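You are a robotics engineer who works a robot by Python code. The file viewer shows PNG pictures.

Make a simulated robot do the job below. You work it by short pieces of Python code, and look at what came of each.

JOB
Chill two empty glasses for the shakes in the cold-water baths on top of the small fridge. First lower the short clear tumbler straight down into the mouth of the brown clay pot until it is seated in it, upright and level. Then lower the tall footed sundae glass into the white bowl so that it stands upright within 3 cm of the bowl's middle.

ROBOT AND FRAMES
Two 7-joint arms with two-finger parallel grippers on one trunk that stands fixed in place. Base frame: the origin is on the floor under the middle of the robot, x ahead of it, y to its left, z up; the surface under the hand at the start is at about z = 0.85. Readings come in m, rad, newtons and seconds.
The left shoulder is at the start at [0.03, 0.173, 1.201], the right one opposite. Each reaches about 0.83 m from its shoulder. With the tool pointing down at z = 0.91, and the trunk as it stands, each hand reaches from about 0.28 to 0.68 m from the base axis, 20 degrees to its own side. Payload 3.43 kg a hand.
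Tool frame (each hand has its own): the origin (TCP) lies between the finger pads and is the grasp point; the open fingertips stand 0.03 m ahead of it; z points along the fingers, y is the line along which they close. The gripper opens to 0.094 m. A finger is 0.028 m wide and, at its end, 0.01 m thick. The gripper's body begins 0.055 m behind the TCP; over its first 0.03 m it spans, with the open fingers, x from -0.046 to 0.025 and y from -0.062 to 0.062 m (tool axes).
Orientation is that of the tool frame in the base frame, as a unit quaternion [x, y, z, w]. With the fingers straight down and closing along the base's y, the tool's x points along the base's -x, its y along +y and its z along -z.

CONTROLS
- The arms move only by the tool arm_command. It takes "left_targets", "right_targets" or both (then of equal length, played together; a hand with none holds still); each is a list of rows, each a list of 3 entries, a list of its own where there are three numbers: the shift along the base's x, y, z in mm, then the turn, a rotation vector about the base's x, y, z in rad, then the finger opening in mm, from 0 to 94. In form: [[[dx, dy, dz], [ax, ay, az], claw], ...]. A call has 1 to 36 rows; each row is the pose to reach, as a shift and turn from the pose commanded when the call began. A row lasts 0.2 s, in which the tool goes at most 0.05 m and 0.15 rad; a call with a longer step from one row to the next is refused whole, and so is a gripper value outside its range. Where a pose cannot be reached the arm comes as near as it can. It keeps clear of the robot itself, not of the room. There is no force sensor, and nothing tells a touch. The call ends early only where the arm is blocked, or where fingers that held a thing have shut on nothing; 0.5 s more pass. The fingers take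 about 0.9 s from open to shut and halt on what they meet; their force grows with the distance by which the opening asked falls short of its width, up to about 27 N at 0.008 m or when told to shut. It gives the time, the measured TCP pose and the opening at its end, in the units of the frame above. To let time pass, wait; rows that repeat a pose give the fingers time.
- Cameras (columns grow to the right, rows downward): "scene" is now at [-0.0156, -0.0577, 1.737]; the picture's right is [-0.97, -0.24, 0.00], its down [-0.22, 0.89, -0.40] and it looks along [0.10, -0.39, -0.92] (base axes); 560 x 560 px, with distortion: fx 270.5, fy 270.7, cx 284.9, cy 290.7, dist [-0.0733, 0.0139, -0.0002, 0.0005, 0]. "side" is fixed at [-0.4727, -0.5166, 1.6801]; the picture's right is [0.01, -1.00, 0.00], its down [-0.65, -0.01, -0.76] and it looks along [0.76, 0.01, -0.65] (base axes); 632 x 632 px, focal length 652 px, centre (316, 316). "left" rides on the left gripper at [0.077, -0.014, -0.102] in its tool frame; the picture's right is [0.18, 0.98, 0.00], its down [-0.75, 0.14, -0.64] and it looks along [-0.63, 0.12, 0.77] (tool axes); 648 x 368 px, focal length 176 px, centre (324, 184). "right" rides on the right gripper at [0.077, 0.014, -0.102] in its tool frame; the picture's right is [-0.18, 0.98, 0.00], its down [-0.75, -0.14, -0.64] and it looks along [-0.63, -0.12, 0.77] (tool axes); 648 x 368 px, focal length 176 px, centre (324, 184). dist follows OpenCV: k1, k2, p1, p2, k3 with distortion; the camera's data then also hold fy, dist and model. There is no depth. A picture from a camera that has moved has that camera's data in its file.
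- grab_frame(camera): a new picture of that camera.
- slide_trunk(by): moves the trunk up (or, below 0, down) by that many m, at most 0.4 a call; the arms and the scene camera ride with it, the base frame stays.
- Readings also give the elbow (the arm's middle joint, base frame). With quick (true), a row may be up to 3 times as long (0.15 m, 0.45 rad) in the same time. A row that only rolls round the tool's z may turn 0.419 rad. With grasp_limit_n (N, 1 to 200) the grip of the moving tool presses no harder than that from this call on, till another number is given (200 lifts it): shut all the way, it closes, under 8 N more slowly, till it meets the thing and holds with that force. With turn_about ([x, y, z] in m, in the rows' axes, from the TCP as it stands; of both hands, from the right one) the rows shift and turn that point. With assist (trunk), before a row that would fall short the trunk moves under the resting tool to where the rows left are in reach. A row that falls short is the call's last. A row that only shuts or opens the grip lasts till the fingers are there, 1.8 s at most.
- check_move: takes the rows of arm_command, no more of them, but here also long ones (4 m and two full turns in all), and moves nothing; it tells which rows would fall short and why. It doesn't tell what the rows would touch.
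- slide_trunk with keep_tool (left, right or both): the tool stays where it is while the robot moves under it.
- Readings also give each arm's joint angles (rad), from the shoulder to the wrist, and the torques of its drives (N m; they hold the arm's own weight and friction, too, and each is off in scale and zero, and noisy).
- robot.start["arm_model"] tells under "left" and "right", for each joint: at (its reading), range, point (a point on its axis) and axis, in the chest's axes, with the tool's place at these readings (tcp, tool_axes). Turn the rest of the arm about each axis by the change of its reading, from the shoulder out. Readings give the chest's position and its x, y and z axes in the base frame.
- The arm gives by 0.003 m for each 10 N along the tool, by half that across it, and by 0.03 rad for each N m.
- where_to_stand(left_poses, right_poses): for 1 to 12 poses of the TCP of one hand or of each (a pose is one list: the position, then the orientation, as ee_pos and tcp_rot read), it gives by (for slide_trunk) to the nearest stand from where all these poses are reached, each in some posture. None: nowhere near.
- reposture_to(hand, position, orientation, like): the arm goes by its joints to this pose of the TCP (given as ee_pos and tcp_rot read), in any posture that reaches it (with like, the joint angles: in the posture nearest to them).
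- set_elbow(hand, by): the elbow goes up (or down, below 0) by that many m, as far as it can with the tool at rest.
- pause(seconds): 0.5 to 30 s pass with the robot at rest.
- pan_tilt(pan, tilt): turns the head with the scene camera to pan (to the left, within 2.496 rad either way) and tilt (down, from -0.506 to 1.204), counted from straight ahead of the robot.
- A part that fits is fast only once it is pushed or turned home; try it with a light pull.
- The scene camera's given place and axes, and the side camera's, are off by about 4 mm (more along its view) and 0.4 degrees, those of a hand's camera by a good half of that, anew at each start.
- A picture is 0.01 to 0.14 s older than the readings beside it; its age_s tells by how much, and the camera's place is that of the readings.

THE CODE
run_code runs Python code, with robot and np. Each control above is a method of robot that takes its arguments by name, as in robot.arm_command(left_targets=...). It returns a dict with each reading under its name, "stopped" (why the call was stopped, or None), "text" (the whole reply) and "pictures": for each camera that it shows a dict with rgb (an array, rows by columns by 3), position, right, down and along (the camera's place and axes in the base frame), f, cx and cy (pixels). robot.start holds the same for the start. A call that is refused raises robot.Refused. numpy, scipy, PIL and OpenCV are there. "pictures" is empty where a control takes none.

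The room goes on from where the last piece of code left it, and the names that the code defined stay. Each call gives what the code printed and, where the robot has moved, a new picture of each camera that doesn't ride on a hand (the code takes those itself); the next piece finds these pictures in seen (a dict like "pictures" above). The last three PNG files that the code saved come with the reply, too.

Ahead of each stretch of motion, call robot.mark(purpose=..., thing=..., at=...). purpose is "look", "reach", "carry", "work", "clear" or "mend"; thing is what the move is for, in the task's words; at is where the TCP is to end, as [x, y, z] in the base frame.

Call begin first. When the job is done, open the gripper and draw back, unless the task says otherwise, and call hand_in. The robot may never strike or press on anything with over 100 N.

Request:
begin()

```text
The code runs in /workdir/runs/start0.
clock: 0.0
left_ee_pos: [0.3568, -0.072, 1.2805]
left_tcp_rot: [0.0, 1.0, 0.001, 0.0]
left_finger_gap: 0.094
left_joint angles: [-0.784, 0.464, 0.005, 1.525, -0.25, 1.41, 0.86]
left_joint torques: [-3.3, -10.72, 1.79, -5.4, 0.01, -0.07, 0.0]
left_elbow: [0.1537, 0.1514, 1.4985]
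right_ee_pos: [0.1473, -0.5263, 1.2354]
right_tcp_rot: [0.001, 1.0, 0.001, 0.0]
right_finger_gap: 0.0938
right_joint angles: [0.909, -0.187, -0.183, 1.796, -0.204, 1.222, -1.054]
right_joint torques: [0.21, -8.96, 2.04, -5.9, -0.16, -0.08, 0.01]
right_elbow: [0.0077, -0.268, 1.5115]
trunk travel left (down, up): [-0.317, 0.093]
chest position: [0.0007, -0.0009, 1.2008]
chest axes: [[1.0, 0.0, 0.0], [0.0, 1.0, 0.0], [0.0, 0.0, 1.0]]
head pan, tilt: [-1.326, 1.159]
at 0 s; pictures: scene, side
```

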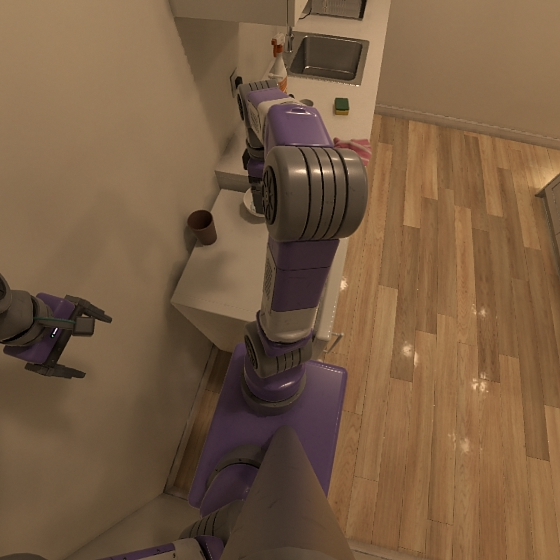

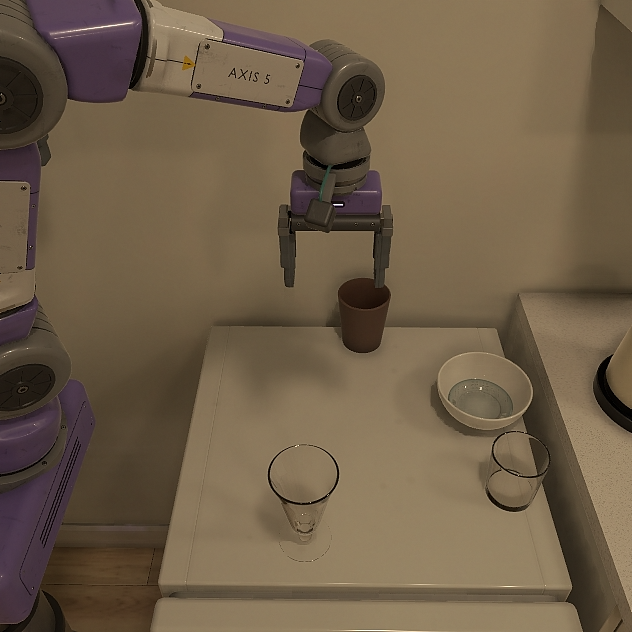

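```python
from PIL import Image
import cv2
print(robot.start.keys())
for k,v in robot.start.items():
    if k not in('pictures','text'): print(k,v)
P=robot.start['pictures']
for c,p in P.items():
    print(c,{k:v for k,v in p.items() if k!='rgb'})
def save(p,name,box=None,s=2,gain=1.0):
    a=p['rgb'] if isinstance(p,dict) else p
    a=np.clip(np.asarray(a).astype(float)*gain,0,255).astype(np.uint8)
    im=Image.fromarray(a)
    if box: im=im.crop(box)
    im=im.resize((int(im.width*s),int(im.height*s)),Image.BICUBIC); im.save(name)
R0=robot.grab_frame(camera='right')
print(R0.keys())
L0=robot.grab_frame(camera='left')
save(R0['pictures']['right'],'r.png',s=2,gain=1.3)
save(L0['pictures']['left'],'l.png',s=2,gain=1.3)
save(P['side'],'s.png',box=(230,250,600,620),s=3,gain=1.4)
```

```text
dict_keys(['stopped', 'text', 'clock', 'left_ee_pos', 'left_tcp_rot', 'left_finger_gap', 'left_joint angles', 'left_joint torques', 'left_elbow', 'right_ee_pos', 'right_tcp_rot', 'right_finger_gap', 'right_joint angles', 'right_joint torques', 'right_elbow', 'trunk travel left (down, up)', 'chest position', 'chest axes', 'head pan, tilt', 'pictures', 'arm_model'])
stopped None
clock 0.0
left_ee_pos [0.3568, -0.072, 1.2805]
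left_tcp_rot [0.0, 1.0, 0.001, 0.0]
left_finger_gap 0.094
left_joint angles [-0.784, 0.464, 0.005, 1.525, -0.25, 1.41, 0.86]
left_joint torques [-3.3, -10.72, 1.79, -5.4, 0.01, -0.07, 0.0]
left_elbow [0.1537, 0.1514, 1.4985]
right_ee_pos [0.1473, -0.5263, 1.2354]
right_tcp_rot [0.001, 1.0, 0.001, 0.0]
right_finger_gap 0.0938
right_joint angles [0.909, -0.187, -0.183, 1.796, -0.204, 1.222, -1.054]
right_joint torques [0.21, -8.96, 2.04, -5.9, -0.16, -0.08, 0.01]
right_elbow [0.0077, -0.268, 1.5115]
trunk travel left (down, up) [-0.317, 0.093]
chest position [0.0007, -0.0009, 1.2008]
chest axes [[1.0, 0.0, 0.0], [0.0, 1.0, 0.0], [0.0, 0.0, 1.0]]
head pan, tilt [-1.326, 1.159]
arm_model {'left': {'at': [-0.78383, 0.46461, 0.00524, 1.52489, -0.24976, 1.4104, 0.86115], 'range': [[-2.25147, 2.25147], [-1.46608, 2.05949], [-2.56563, 2.56563], [0.03491, 2.56563], [-2.86234, 2.86234], [-2.00713, 2.00713], [-3.00197, 3.00197]], 'point': [[0.03, 0.1192, -0.1485], [0.03, 0.1734, 0.0], [0.0607, 0.1743, 0.0917], [0.1546, 0.1498, 0.2985], [0.2261, 0.0801, 0.3173], [0.3563, -0.0715, 0.285], [0.3563, -0.0715, 0.215]], 'axis': [[0.0, 0.3429, 0.9394], [0.7061, 0.6652, -0.2428], [-0.3173, -0.0093, -0.9483], [0.7094, 0.6613, -0.2439], [-0.6433, 0.7488, 0.1595], [0.7586, 0.6516, 0.0002], [-0.0002, 0.0, 1.0]], 'slides': [False, False, False, False, False, False, False], 'tcp': [0.3564, -0.0715, 0.08], 'tool_axes': [[-1.0, 0.0, -0.0002], [0.0, 1.0, 0.0], [0.0002, 0.0, -1.0]]}, 'right': {'at': [0.90914, -0.18605, -0.18256, 1.79542, -0.20403, 1.22138, -1.05366], 'range': [[-2.25147, 2.25147], [-1.46608, 2.05949], [-2.56563, 2.56563], [0.03491, 2.56563], [-2.86234, 2.86234], [-2.00713, 2.00713], [-3.00197, 3.00197]], 'point': [[0.03, -0.1192, -0.1485], [0.03, -0.1734, 0.0], [0.019, -0.1928, 0.0941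], [0.0093, -0.2692, 0.3092], [0.0532, -0.3609, 0.3092], [0.1472, -0.5262, 0.24], [0.1472, -0.5262, 0.17]], 'axis': [[0.0, 0.3429, -0.9394], [0.789, 0.5771, 0.2107], [-0.1136, -0.1999, 0.9732], [0.8855, 0.4238, 0.1904], [0.4645, -0.8167, -0.3424], [0.8693, 0.4943, 0.0], [0.0001, 0.0, -1.0]], 'slides': [False, False, False, False, False, False, False], 'tcp': [0.1472, -0.5262, 0.035], 'tool_axes': [[-1.0, 0.0001, -0.0001], [0.0001, 1.0, 0.0], [0.0001, 0.0, -1.0]]}}
scene {'position': array([-0.0156, -0.0577,  1.737 ]), 'right': array([-0.9704, -0.2417,  0.    ]), 'down': array([-0.2214,  0.8889, -0.4011]), 'along': array([ 0.0969, -0.3892, -0.916 ]), 'f': 270.5, 'cx': 284.9, 'cy': 290.7, 'fy': 270.7, 'dist': array([-0.0733,  0.0139, -0.0002,  0.0005,  0.    ]), 'model': 'radial', 'age_s': 0.125}
right {'position': array([ 0.0699, -0.5132,  1.3378]), 'right': array([ 0.1848,  0.9828, -0.    ]), 'down': array([ 0.7539, -0.1417,  0.6415]), 'along': array([ 0.6304, -0.1185, -0.7672]), 'f': 175.5, 'cx': 324.0, 'cy': 184.0, 'age_s': 0.102}
left {'position': array([ 0.2795, -0.0849,  1.3835]), 'right': array([-0.1842,  0.9829,  0.0015]), 'down': array([0.7533, 0.1403, 0.6425]), 'along': array([ 0.6313,  0.1194, -0.7663]), 'f': 175.5, 'cx': 324.0, 'cy': 184.0, 'age_s': 0.099}
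side {'position': array([-0.4727, -0.5166,  1.6801]), 'right': array([ 0.0105, -0.9999,  0.    ]), 'down': array([-0.6516, -0.0069, -0.7585]), 'along': array([ 0.7585,  0.008 , -0.6516]), 'f': 651.8, 'cx': 316.0, 'cy': 316.0, 'age_s': 0.12}
dict_keys(['stopped', 'text', 'taken', 'pictures'])
at 0 s; pictures: r.png, l.png, s.png
```

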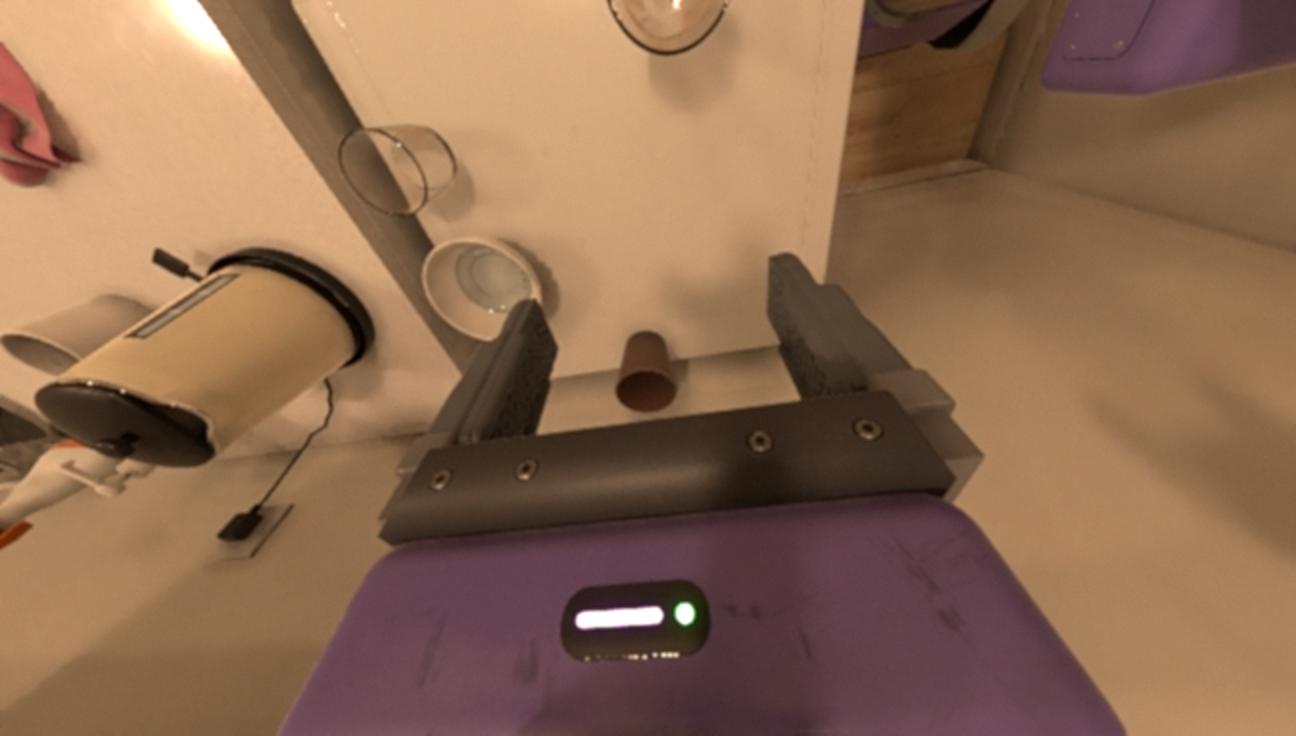

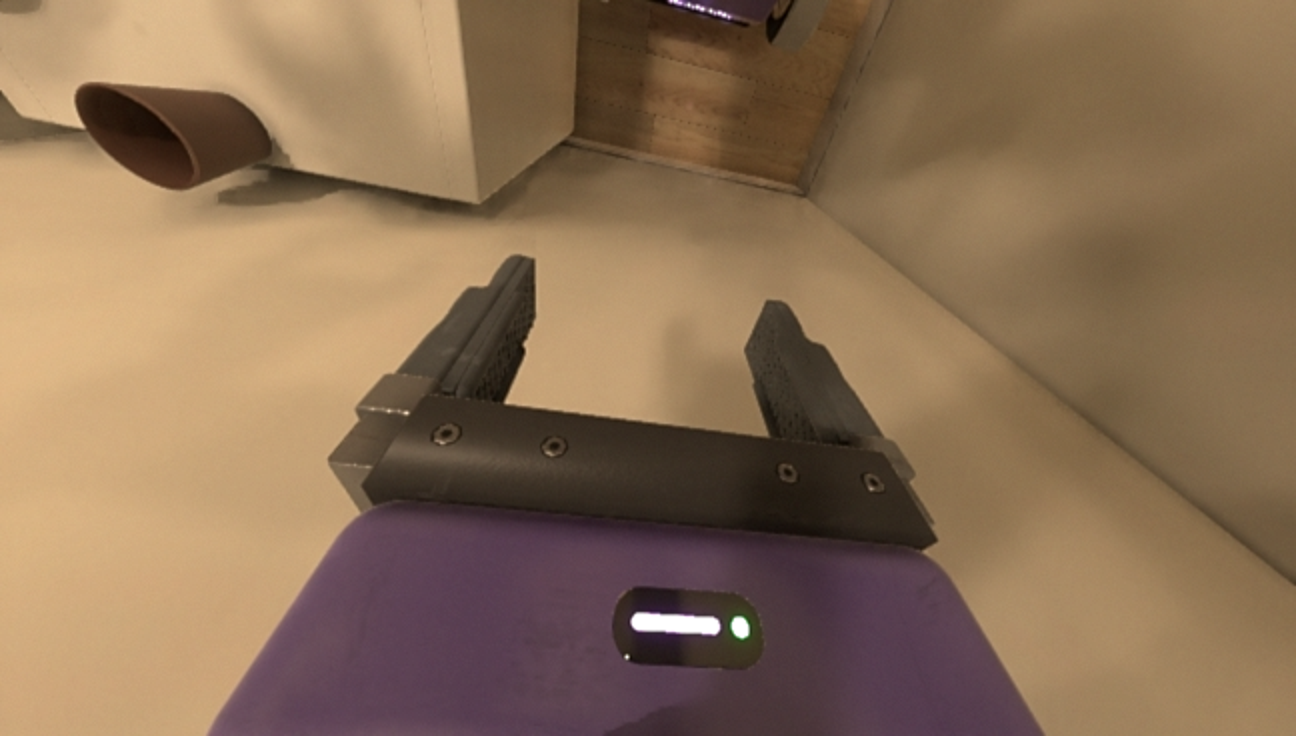

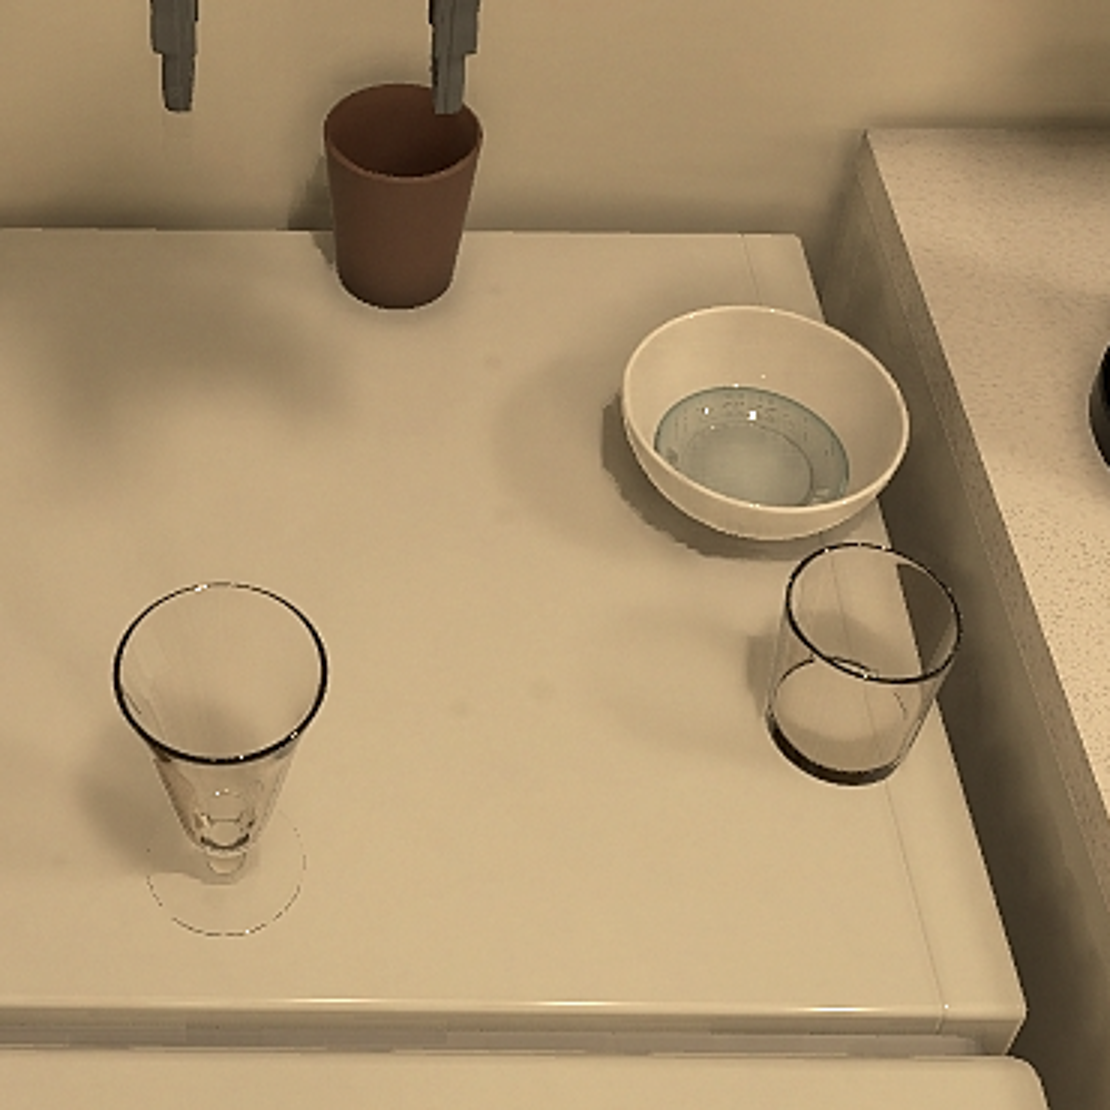

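```python
def grab(cam,n=6):
    ps=[robot.grab_frame(camera=cam)['pictures'][cam] for i in range(n)]
    p=dict(ps[-1]); p['rgb']=np.mean([q['rgb'].astype(float) for q in ps],axis=0)
    return p
C0={c:grab(c) for c in ['side','right','left','scene']}
def proj(p,X):
    X=np.atleast_2d(X)-p['position']
    z=X@p['along']; x=X@p['right']/z; y=X@p['down']/z
    if 'dist' in p:
        k1,k2,p1,p2,k3=p['dist']; r2=x*x+y*y
        rad=1+k1*r2+k2*r2**2+k3*r2**3
        x,y=x*rad+2*p1*x*y+p2*(r2+2*x*x), y*rad+p1*(r2+2*y*y)+2*p2*x*y
    return np.stack([p['cx']+p['f']*x,p['cy']+p.get('fy',p['f'])*y],1)
def ray(p,uv):
    uv=np.atleast_2d(np.array(uv,float))
    if 'dist' in p:
        K=np.array([[p['f'],0,p['cx']],[0,p['fy'],p['cy']],[0,0,1]])
        n=cv2.undistortPoints(uv.reshape(-1,1,2),K,np.array(p['dist'])).reshape(-1,2)
    else: n=(uv-[p['cx'],p['cy']])/p['f']
    d=n[:,:1]*p['right']+n[:,1:]*p['down']+p['along']
    return d/np.linalg.norm(d,axis=1,keepdims=True)
def onz(p,uv,z):
    d=ray(p,uv); t=(z-p['position'][2])/d[:,2]
    return p['position']+t[:,None]*d
from PIL import ImageDraw
def zoom(p,box,s=8,gain=1.3,curves=[],grid=10,gamma=1.0):
    a=np.clip(255*(np.asarray(p['rgb'],float)/255)**gamma*gain,0,255).astype(np.uint8)
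    im=Image.fromarray(a).crop(box); im=im.resize((im.width*s,im.height*s),Image.BICUBIC)
    d=ImageDraw.Draw(im)
    if grid:
        for u in range((box[0]//grid+1)*grid,box[2],grid):
            d.line([((u-box[0])*s,0),((u-box[0])*s,8)],fill=(0,0,255)); d.text(((u-box[0])*s+2,8),str(u),fill=(0,0,255))
            for v in range((box[1]//grid+1)*grid,box[3],grid):
                x,y=(u-box[0])*s,(v-box[1])*s; d.ellipse([x-1,y-1,x+1,y+1],fill=(0,0,255))
        for v in range((box[1]//grid+1)*grid,box[3],grid):
            d.line([(0,(v-box[1])*s),(8,(v-box[1])*s)],fill=(0,0,255)); d.text((10,(v-box[1])*s-5),str(v),fill=(0,0,255))
    for c in curves:
        uv=(proj(p,c)-box[:2])*s
        for x,y in uv: d.ellipse([x-1,y-1,x+1,y+1],fill=(0,255,0))
    return im
def hcat(ims,name):
    W=sum(i.width for i in ims);H=max(i.height for i in ims)
    o=Image.new('RGB',(W,H));x=0
    for i in ims:o.paste(i,(x,0));x+=i.width
    o.save(name)
hcat([zoom(C0['side'],(475,420,565,520)),zoom(C0['right'],(155,45,245,125))],'a.png')
hcat([zoom(C0['side'],(325,265,405,365),gamma=0.7,gain=1.1),zoom(C0['right'],(295,155,350,215),gamma=.7,gain=1.1),zoom(C0['scene'],(175,200,230,255),gamma=.7,gain=1.1)],'b.png')
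hcat([zoom(C0['side'],(255,430,355,575),s=7),zoom(C0['left'],(25,25,150,105),s=7,gamma=.7,gain=1.1)],'c.png')
```

```text
at 0 s; pictures: a.png, b.png, c.png
```

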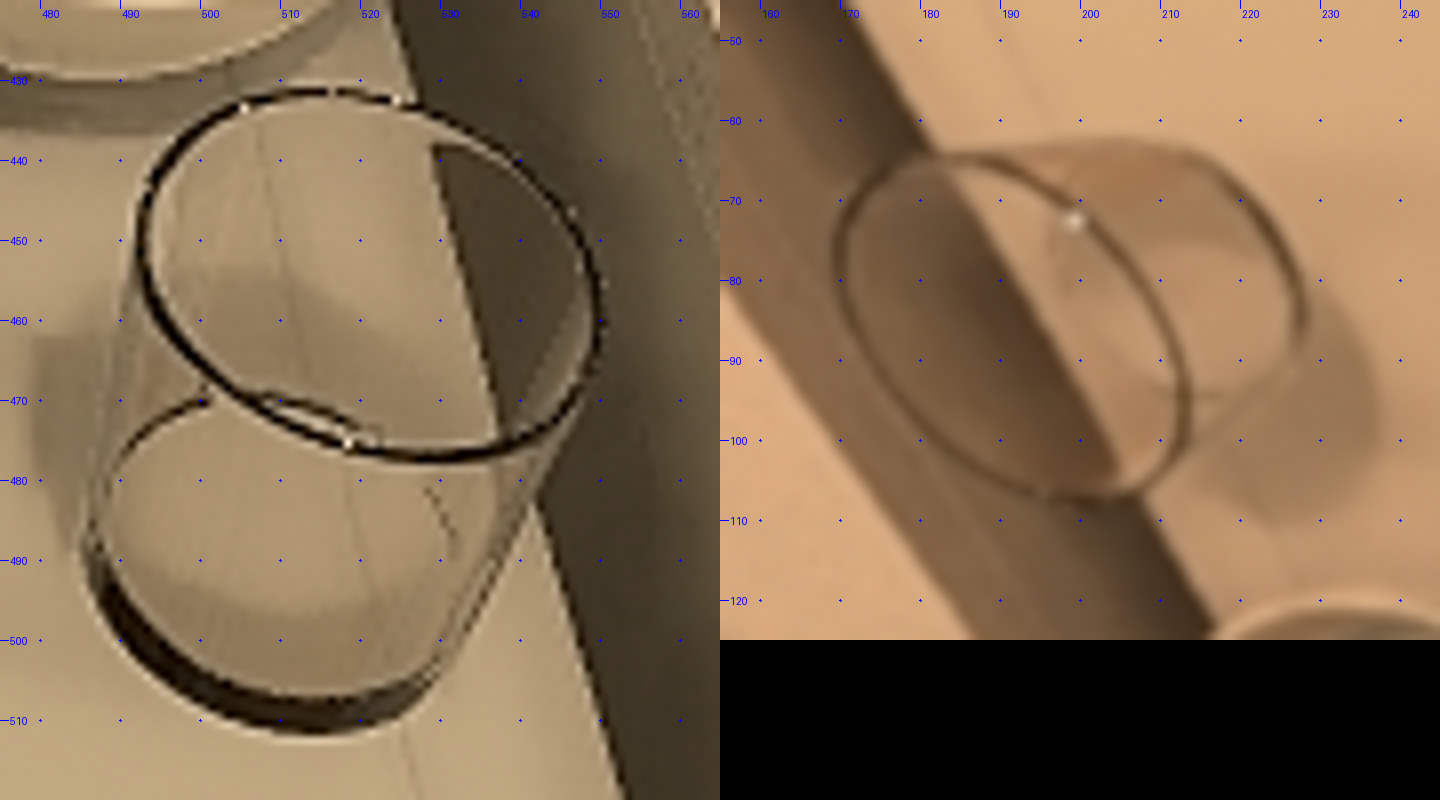

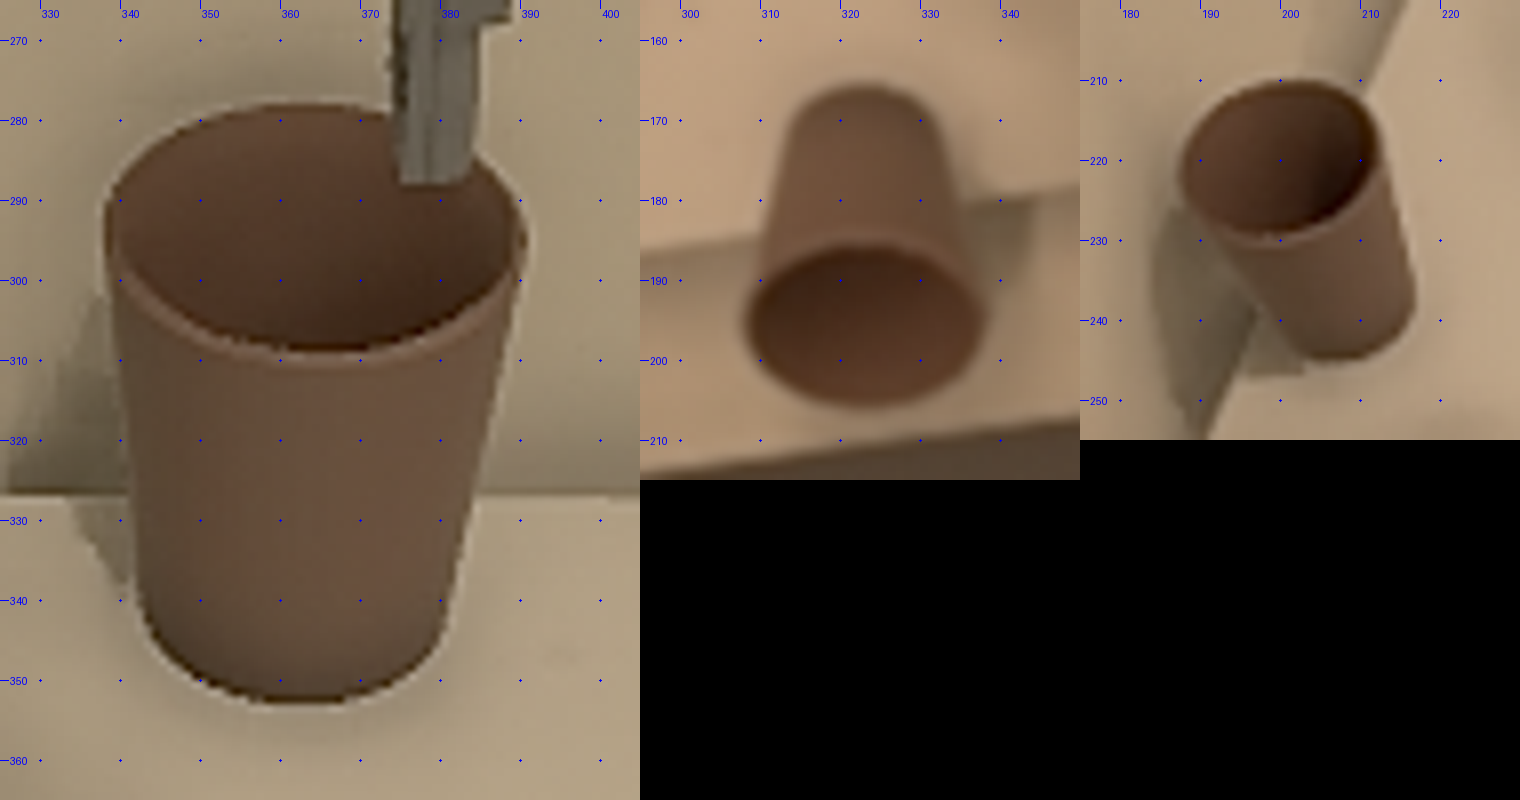

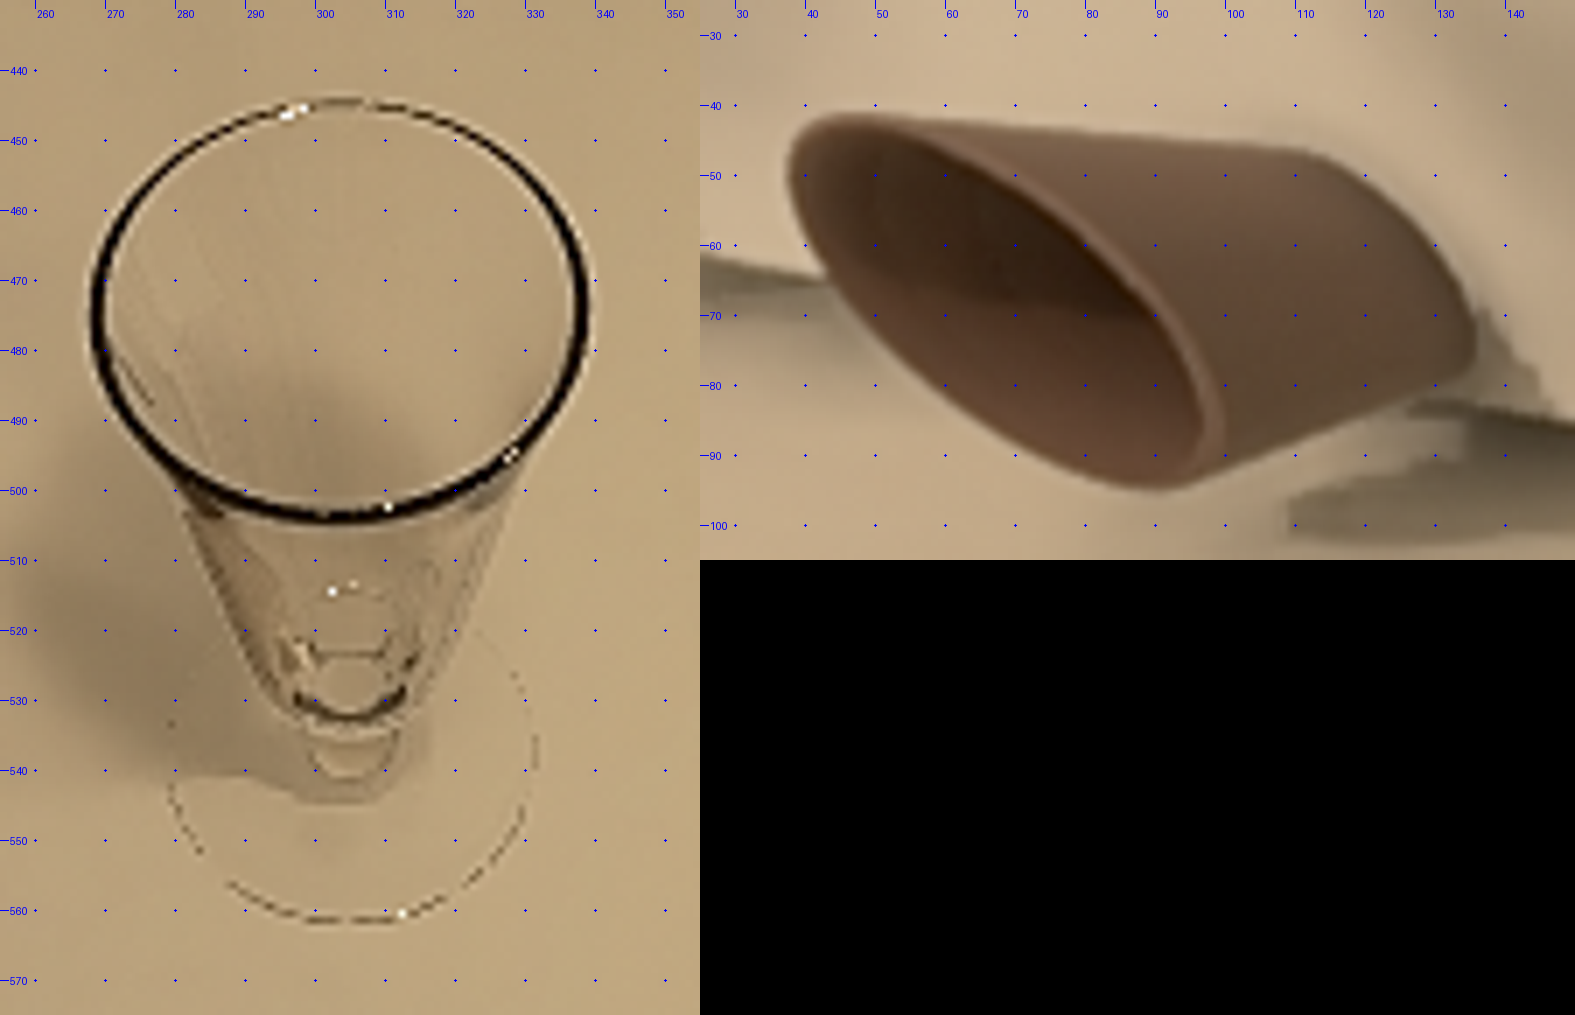

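```python
from scipy.optimize import least_squares
def circ(x,y,z,r,n=90):
    t=np.linspace(0,2*np.pi,n,endpoint=False)
    return np.stack([x+r*np.cos(t),y+r*np.sin(t),np.full(n,z)],1)
def cres(p,pts,c):
    uv=proj(p,circ(*c,n=360)).astype(np.float32)
    return np.array([cv2.pointPolygonTest(uv.reshape(-1,1,2),(float(a),float(b)),True) for a,b in pts])
def cres(p,pts,c):
    uv=proj(p,circ(*c,n=360)); pts=np.array(pts,float)
    a=uv; b=np.roll(uv,-1,0); mid=(a+b)/2
    i=np.argmin(((pts[:,None]-mid[None])**2).sum(2),1)
    t=(b-a)[i]; t/=np.linalg.norm(t,axis=1,keepdims=True)
    d=pts-a[i]
    return d[:,0]*t[:,1]-d[:,1]*t[:,0]
def fitc(obs,c0,fix={}):
    free=[i for i in range(4) if i not in fix]
    def mk(v):
        c=np.array(c0,float); c[free]=v
        for i in fix:c[i]=fix[i]
        return c
    r=least_squares(lambda v:np.concatenate([cres(p,pts,mk(v)) for p,pts in obs]),np.array(c0)[free],x_scale=0.01)
    return mk(r.x).round(4),round(np.sqrt(np.mean(r.fun**2)),2)
def Z(pts,box,s,ox=0): return (np.array(pts,float)-[ox,0])/s+box[:2]
tr_s=Z([(143,240),(160,170),(200,130),(320,91),(440,116),(530,175),(585,245),(599,320),(575,395),(520,440),(430,458),(330,440),(240,398),(170,325)],(475,420),8)
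tr_r=Z([(840,255),(862,195),(920,162),(985,162),(1040,188),(1130,268),(1170,335),(1186,400),(1172,465),(1110,500),(1030,490),(950,450),(890,385),(852,315)],(155,45),8,720)
print('tumbler rim',fitc([(C0['side'],tr_s),(C0['right'],tr_r)],[0.1,-0.8,0.94,0.04]))
pr_s=Z([(103,230),(125,170),(190,125),(300,101),(380,110),(490,165),(527,235),(500,300),(420,350),(320,367),(220,350),(140,305)],(325,265),8)
pr_r=Z([(742,322),(770,380),(865,409),(950,382),(987,320),(955,262),(865,234),(780,260)],(295,155),8,640)
pr_c=Z([(1178,170),(1205,115),(1290,79),(1350,92),(1381,145),(1350,210),(1270,246),(1205,225)],(175,200),8,1080)
pr_l=Z([(787,170),(805,128),(860,112),(950,138),(1050,195),(1150,285),(1210,370),(1223,425),(1200,478),(1150,491),(1060,467),(950,402),(860,318),(805,235)],(25,25),7,700)
print('pot rim',fitc([(C0['side'],pr_s),(C0['right'],pr_r),(C0['scene'],pr_c),(C0['left'],pr_l)],[0.42,-0.6,0.97,0.045]))
print('pot rim',fitc([(C0['right'],pr_r),(C0['left'],pr_l)],[0.42,-0.6,0.97,0.045]))
print('pot rim',fitc([(C0['side'],pr_s),(C0['left'],pr_l)],[0.42,-0.6,0.97,0.045]))
tb_s=Z([(82,550),(95,620),(150,685),(230,723),(320,735),(400,715),(440,670)],(475,420),8)
tb_r=Z([(1190,150),(1240,178),(1285,240),(1308,310),(1298,355)],(155,45),8,720)
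print('tumbler bot',fitc([(C0['side'],tb_s),(C0['right'],tb_r)],[0.1,-0.8,0.85,0.04]),fitc([(C0['side'],tb_s),(C0['right'],tb_r)],[0.1,-0.8,0.85,0.04],{2:.85}))
pb_s=Z([(140,615),(165,660),(220,692),(300,705),(380,692),(430,655),(447,615)],(325,265),8)
pb_r=Z([(792,130),(815,98),(865,84),(912,97),(936,130)],(295,155),8,640)
pb_l=Z([(1310,152),(1380,195),(1440,260),(1476,335),(1470,372)],(25,25),7,700)
pb_c=Z([(1290,345),(1335,362),(1390,345),(1416,300)],(175,200),8,1080)
print('pot bot',fitc([(C0['side'],pb_s),(C0['right'],pb_r),(C0['scene'],pb_c),(C0['left'],pb_l)],[0.42,-0.6,0.85,0.035]))
hcat([zoom(C0['side'],(425,340,545,440),s=7),zoom(C0['right'],(200,105,290,180),s=7,gain=1.1)],'a.png')
hcat([zoom(C0['right'],(290,0,380,60),s=10,gain=1.1)],'b.png')
```

```text
tumbler rim (array([ 0.1001, -0.7984,  0.9332,  0.0397]), np.float64(1.24))
pot rim (array([ 0.4296, -0.5895,  0.9555,  0.0468]), np.float64(1.08))
pot rim (array([ 0.4261, -0.5832,  0.9594,  0.0461]), np.float64(0.23))
pot rim (array([ 0.43  , -0.591 ,  0.9548,  0.0469]), np.float64(1.01))
tumbler bot (array([ 0.099 , -0.7973,  0.8444,  0.0352]), np.float64(0.94)) (array([ 0.0974, -0.7961,  0.85  ,  0.0363]), np.float64(1.02))
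pot bot (array([ 0.4315, -0.591 ,  0.8454,  0.0377]), np.float64(0.86))
at 0 s; pictures: a.png, b.png
```

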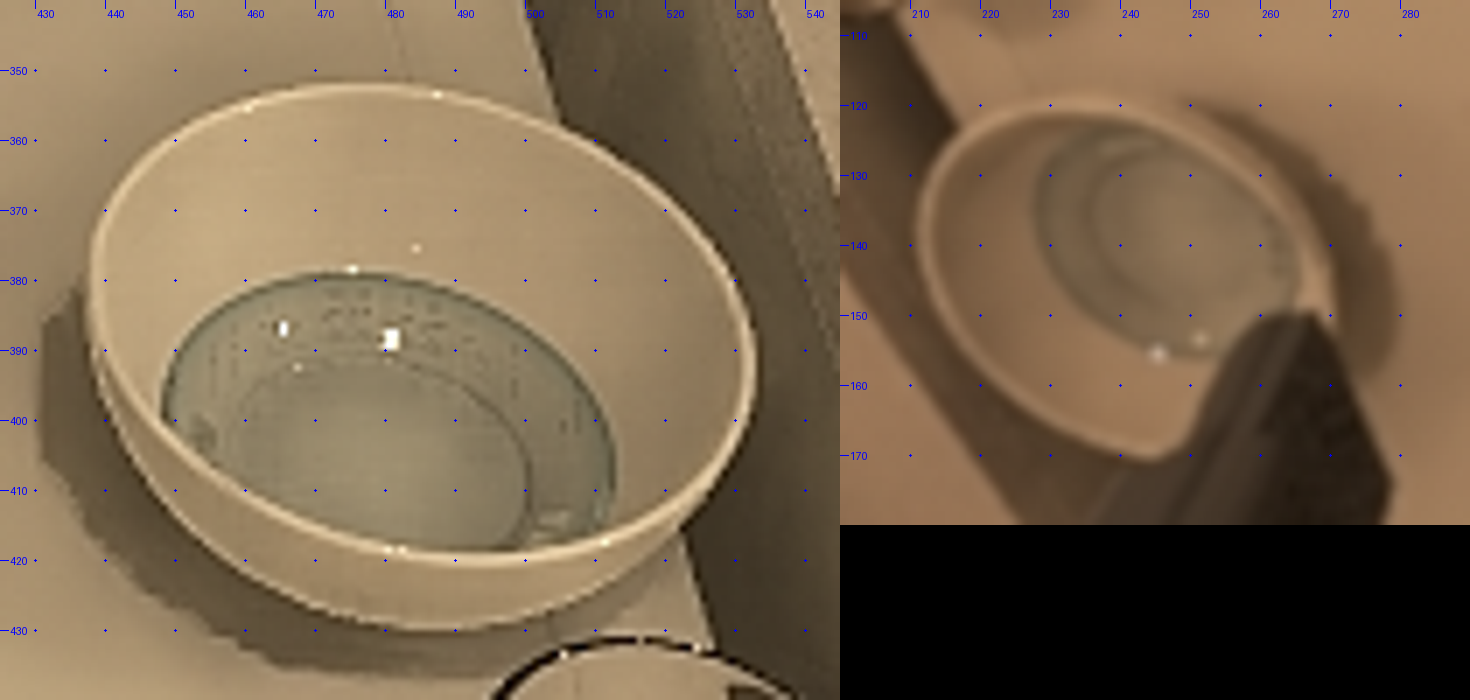

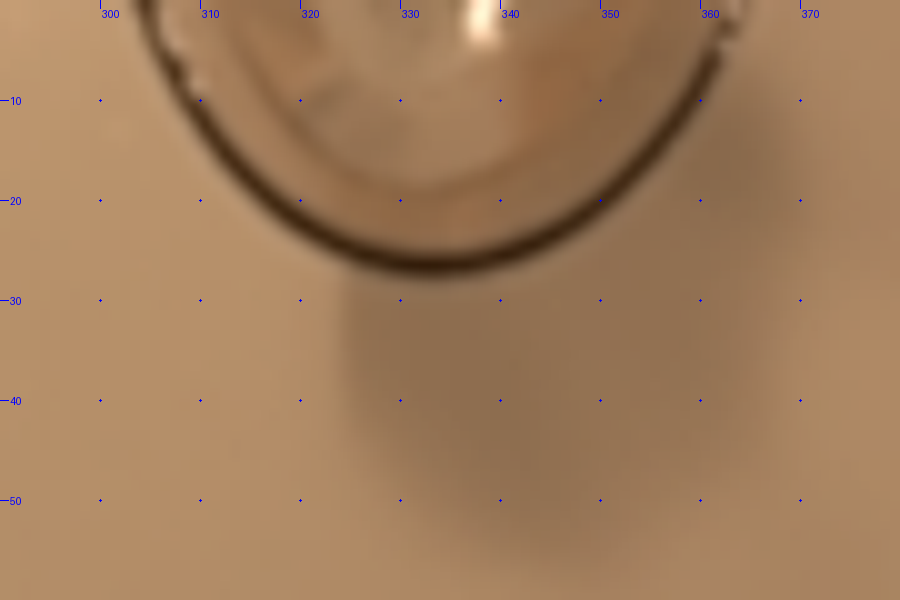

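```python
from scipy.spatial.transform import Rotation as Rot
br_s=Z([(95,290),(115,205),(190,130),(350,88),(500,108),(620,165),(710,255),(750,370),(715,470),(620,537),(480,560),(330,532),(200,455),(120,375)],(425,340),7)
br_r=Z([(925,225),(945,155),(1000,115),(1080,104),(1170,128),(1260,190),(1312,275),(1150,452),(1060,425),(985,365),(940,295)],(200,105),7,840)
sr_s=Z([(97,315),(120,220),(190,148),(345,102),(460,128),(550,205),(581,305),(555,405),(470,485),(340,517),(220,497),(135,425)],(255,430),7)
sr_r=Z([(147,10),(200,115),(280,207),(350,250),(435,265),(520,250),(600,203),(670,135),(715,62)],(290,0),10)
sf_s=Z([(171,790),(183,825),(235,888),(285,912),(370,920),(430,903),(480,870),(520,815),(535,750),(515,675),(171,722)],(255,430),7)
bw_s=Z([(163,405),(190,335),(260,288),(360,272),(470,297),(560,360),(613,460),(605,520)],(425,340),7)
bf_s=Z([(245,405),(290,372),(390,362),(460,390),(515,440),(530,490),(520,530)],(425,340),7)
OBS=[('side',C0['side'],'tr',tr_s),('right',C0['right'],'tr',tr_r),('side',C0['side'],'tb',tb_s),('right',C0['right'],'tb',tb_r),
('side',C0['side'],'pr',pr_s),('right',C0['right'],'pr',pr_r),('scene',C0['scene'],'pr',pr_c),('left',C0['left'],'pr',pr_l),
('side',C0['side'],'pb',pb_s),('right',C0['right'],'pb',pb_r),('scene',C0['scene'],'pb',pb_c),('left',C0['left'],'pb',pb_l),
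('side',C0['side'],'br',br_s),('right',C0['right'],'br',br_r),('side',C0['side'],'sr',sr_s),('right',C0['right'],'sr',sr_r),('side',C0['side'],'sf',sf_s),
('side',C0['side'],'bw',bw_s),('side',C0['side'],'bf',bf_s)]
V0=dict(z0=.85,tx=.1,ty=-.8,tz=.935,tr=.04,tbr=.036,px=.43,py=-.585,pz=.958,pr=.046,pbr=.037,bx=.25,by=-.8,bz=.9,br=.075,sx=.03,sy=-.5,sz=1.0,sr=.045,sfr=.04,bwz=.87,bwr=.05,bfz=.857,bfr=.04)
CIR=dict(tr=lambda v:(v['tx'],v['ty'],v['tz'],v['tr']),tb=lambda v:(v['tx'],v['ty'],v['z0']+.001,v['tbr']),
pr=lambda v:(v['px'],v['py'],v['pz'],v['pr']),pb=lambda v:(v['px'],v['py'],v['z0']+.001,v['pbr']),
br=lambda v:(v['bx'],v['by'],v['bz'],v['br']),sr=lambda v:(v['sx'],v['sy'],v['sz'],v['sr']),sf=lambda v:(v['sx'],v['sy'],v['z0']+.002,v['sfr']),
bw=lambda v:(v['bx'],v['by'],v['bwz'],v['bwr']),bf=lambda v:(v['bx'],v['by'],v['bfz'],v['bfr']))
CAMS=['side','scene','right','left']
SIG=dict(side=[.003,.003,.006,.005,.005,.005],scene=[.003,.003,.006,.005,.005,.005],right=[.002,.002,.003,.004,.004,.004],left=[.002,.002,.003,.004,.004,.004])
def adj(p,e):
    q=dict(p); M=np.stack([p['right'],p['down'],p['along']],1)
    q['position']=p['position']+M@e[:3]
    M2=M@Rot.from_rotvec(e[3:]).as_matrix()
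    q['right'],q['down'],q['along']=M2.T
    return q
PTS=[]
def bundle(verbose=True):
    global V,E
    names=list(V0)
    def un(x): return dict(zip(names,x[:len(names)])),{c:x[len(names)+6*i:len(names)+6*i+6] for i,c in enumerate(CAMS)}
    def f(x):
        v,e=un(x)
        r=[cres(adj(p,e[c]),pts,CIR[n](v))/0.5 for c,p,n,pts in OBS]
        r+=[((proj(adj(p,e[c]),X(v) if callable(X) else X)-uv)/s).ravel() for c,p,X,uv,s in PTS]
        r+=[e[c]/SIG[c] for c in CAMS]; r.append([(v['z0']-.85)/.004])
        return np.concatenate(r)
    r=least_squares(f,np.r_[list(V0.values()),np.zeros(24)],x_scale=.005)
    V,E=un(r.x); sd=np.sqrt(np.diag(np.linalg.pinv(r.jac.T@r.jac)))
    if verbose:
        print({n:(round(float(V[n]),4),round(float(s),4)) for n,s in zip(names,sd)})
        for c in CAMS: print(c,E[c].round(4))
        print([(c,n,round(float(np.sqrt(np.mean(cres(adj(p,E[c]),pts,CIR[n](V))**2))),2)) for c,p,n,pts in OBS])
bundle()
tcp=np.array(robot.start['right_ee_pos'])
def fingers(tcp,R,gap):
    L=[]
    for s in(-1,1):
        for x in(-.014,.014):
            for y in(0,.01):
                L.append([x,s*(gap/2+y),.03])
    return tcp+R.apply(L)
F=fingers(tcp,Rot.from_quat(robot.start['right_tcp_rot']),.0938)
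hcat([zoom(adj(C0['side'],E['side']),(265,160,405,300),curves=[F],gamma=.7,gain=1.1)],'a.png')
hcat([zoom(adj(C0['right'],E['right']),(220,110,460,240),s=6,curves=[F],gamma=.7,gain=1.1)],'b.png')
```

```text
{'z0': (0.8482, 0.0029), 'tx': (0.0969, 0.0021), 'ty': (-0.7899, 0.0026), 'tz': (0.941, 0.0026), 'tr': (0.0389, 0.0003), 'tbr': (0.0339, 0.0005), 'px': (0.4262, 0.0027), 'py': (-0.5841, 0.0023), 'pz': (0.9589, 0.0025), 'pr': (0.0463, 0.0003), 'pbr': (0.0361, 0.0006), 'bx': (0.249, 0.0024), 'by': (-0.7705, 0.0027), 'bz': (0.9189, 0.0029), 'br': (0.0728, 0.0005), 'sx': (0.0177, 0.002), 'sy': (-0.4901, 0.0017), 'sz': (0.9993, 0.0023), 'sr': (0.0437, 0.0003), 'sfr': (0.0365, 0.0003), 'bwz': (0.8772, 0.0032), 'bwr': (0.0517, 0.0005), 'bfz': (0.8653, 0.0033), 'bfr': (0.0345, 0.0005)}
side [-0.0026 -0.0007  0.0033 -0.0015 -0.0048 -0.0033]
scene [ 0.001   0.      0.0008 -0.0006  0.0016  0.0012]
right [-0.0011  0.0003 -0.0002  0.001   0.0002  0.0016]
left [ 0.0001  0.0002 -0.0004  0.0008  0.0004  0.0001]
[('side', 'tr', 0.24), ('right', 'tr', 0.26), ('side', 'tb', 0.45), ('right', 'tb', 0.41), ('side', 'pr', 0.21), ('right', 'pr', 0.33), ('scene', 'pr', 0.18), ('left', 'pr', 0.2), ('side', 'pb', 0.29), ('right', 'pb', 0.6), ('scene', 'pb', 0.22), ('left', 'pb', 0.43), ('side', 'br', 0.3), ('right', 'br', 0.29), ('side', 'sr', 0.37), ('right', 'sr', 0.15), ('side', 'sf', 0.24), ('side', 'bw', 0.23), ('side', 'bf', 0.09)]
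at 0 s; pictures: a.png, b.png
```

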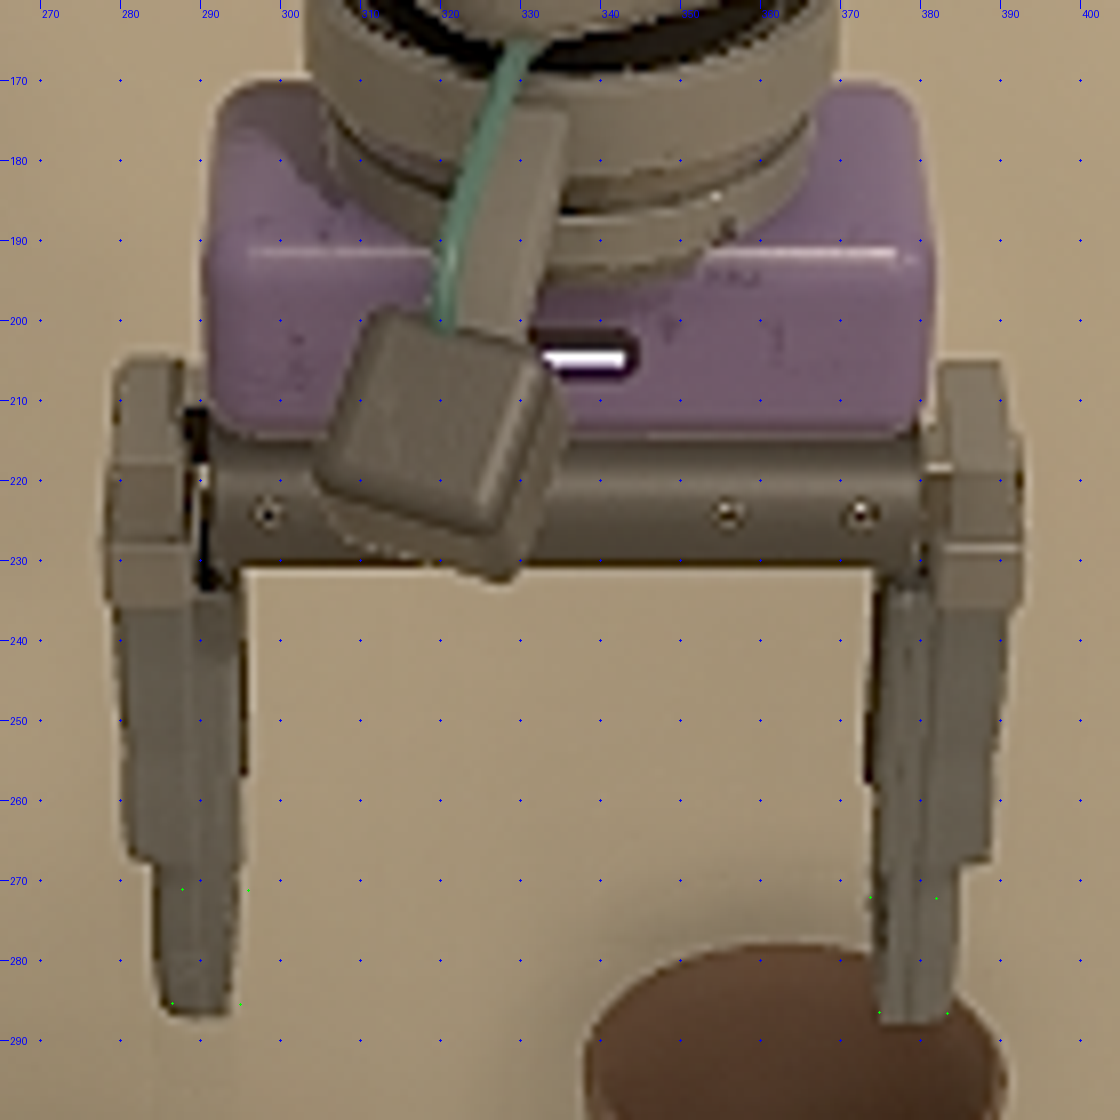

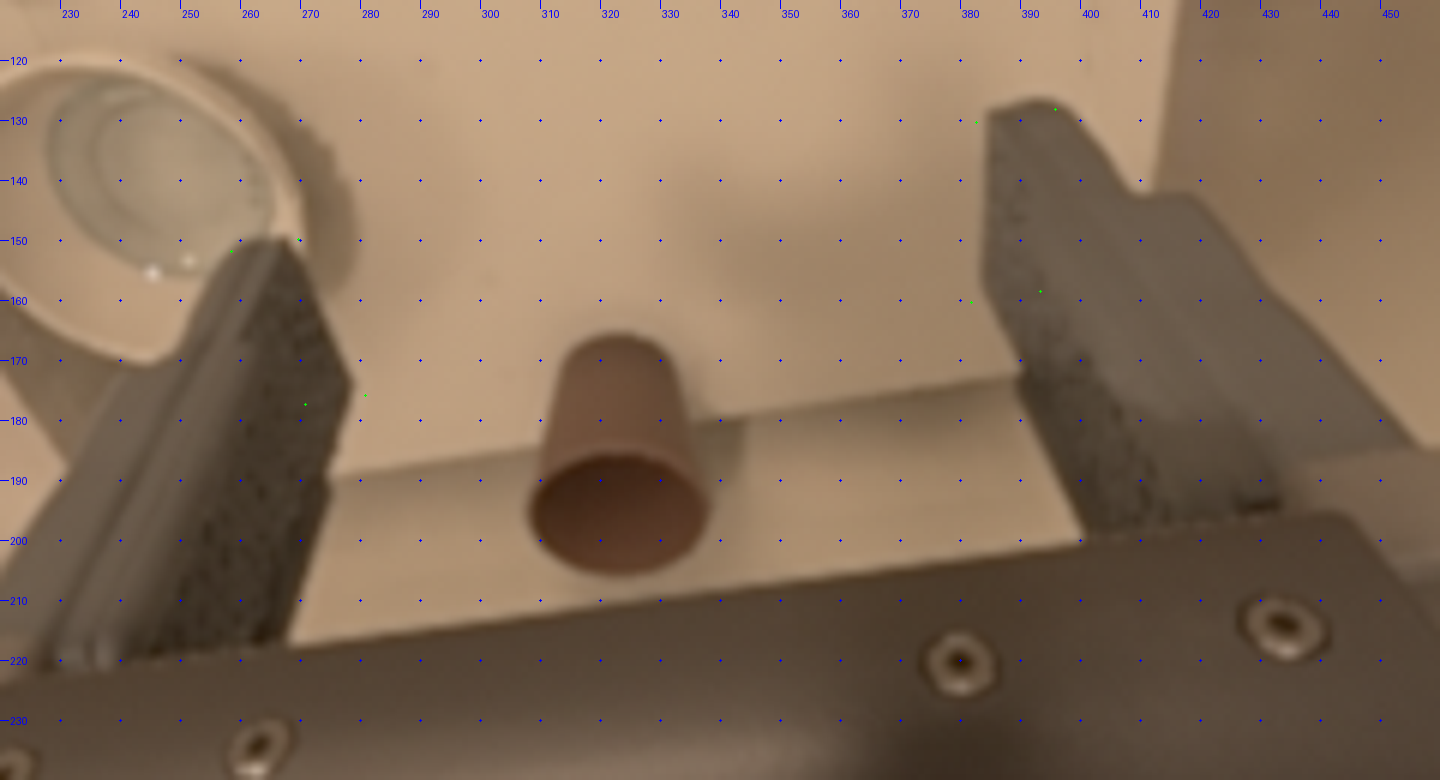

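```python
A={c:adj(C0[c],E[c]) for c in CAMS}
pi_l=Z([(900,130),(1000,176),(1080,236),(1150,305),(1192,370),(1204,425),(1190,462)],(25,25),7,700)
pi_s=Z([(120,250),(160,305),(230,340),(320,352),(400,338),(460,308),(505,262)],(325,265),8)
pi_r=Z([(790,272),(865,244),(940,270)],(295,155),8,640)
for c,pts in(('left',pi_l),('side',pi_s),('right',pi_r)):
    X=onz(A[c],pts,V['pz']); print(c,np.hypot(X[:,0]-V['px'],X[:,1]-V['py']).round(4))
def silh(p,uv,x,y):
    d=ray(p,uv); o=p['position']
    t=((np.array([x,y])-o[:2])@d[:,:2].T)/(d[:,:2]**2).sum(1)
    X=o+t[:,None]*d
    return np.c_[X[:,2],np.hypot(X[:,0]-x,X[:,1]-y)].round(4)
def enh(p,box,lo=None,hi=None):
    q=dict(p); a=p['rgb']; g=a[box[1]:box[3],box[0]:box[2]].mean(2)
    lo=np.percentile(g,2) if lo is None else lo; hi=np.percentile(g,99) if hi is None else hi
    q['rgb']=np.repeat(np.clip((a.mean(2)-lo)/(hi-lo),0,1)[...,None]*255,3,2); return q
S=adj(grab('side',24),E['side'])
b=(478,425,558,518)
hcat([zoom(enh(S,b,50,140),b,s=12,gain=1)],'a.png')
b=(260,435,350,570)
hcat([zoom(enh(S,b,70,130),b,s=9,gain=1)],'b.png')
Lq=adj(grab('left',24),E['left'])
b=(30,30,145,105)
hcat([zoom(enh(Lq,b,5,70),b,s=12,gain=1)],'c.png')
```

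```text
left [0.0437 0.0419 0.0407 0.0415 0.042  0.0419 0.0423]
side [0.0435 0.0432 0.0424 0.0413 0.0401 0.04   0.0424]
right [0.0388 0.0412 0.0397]
at 0 s; pictures: a.png, b.png, c.png
```

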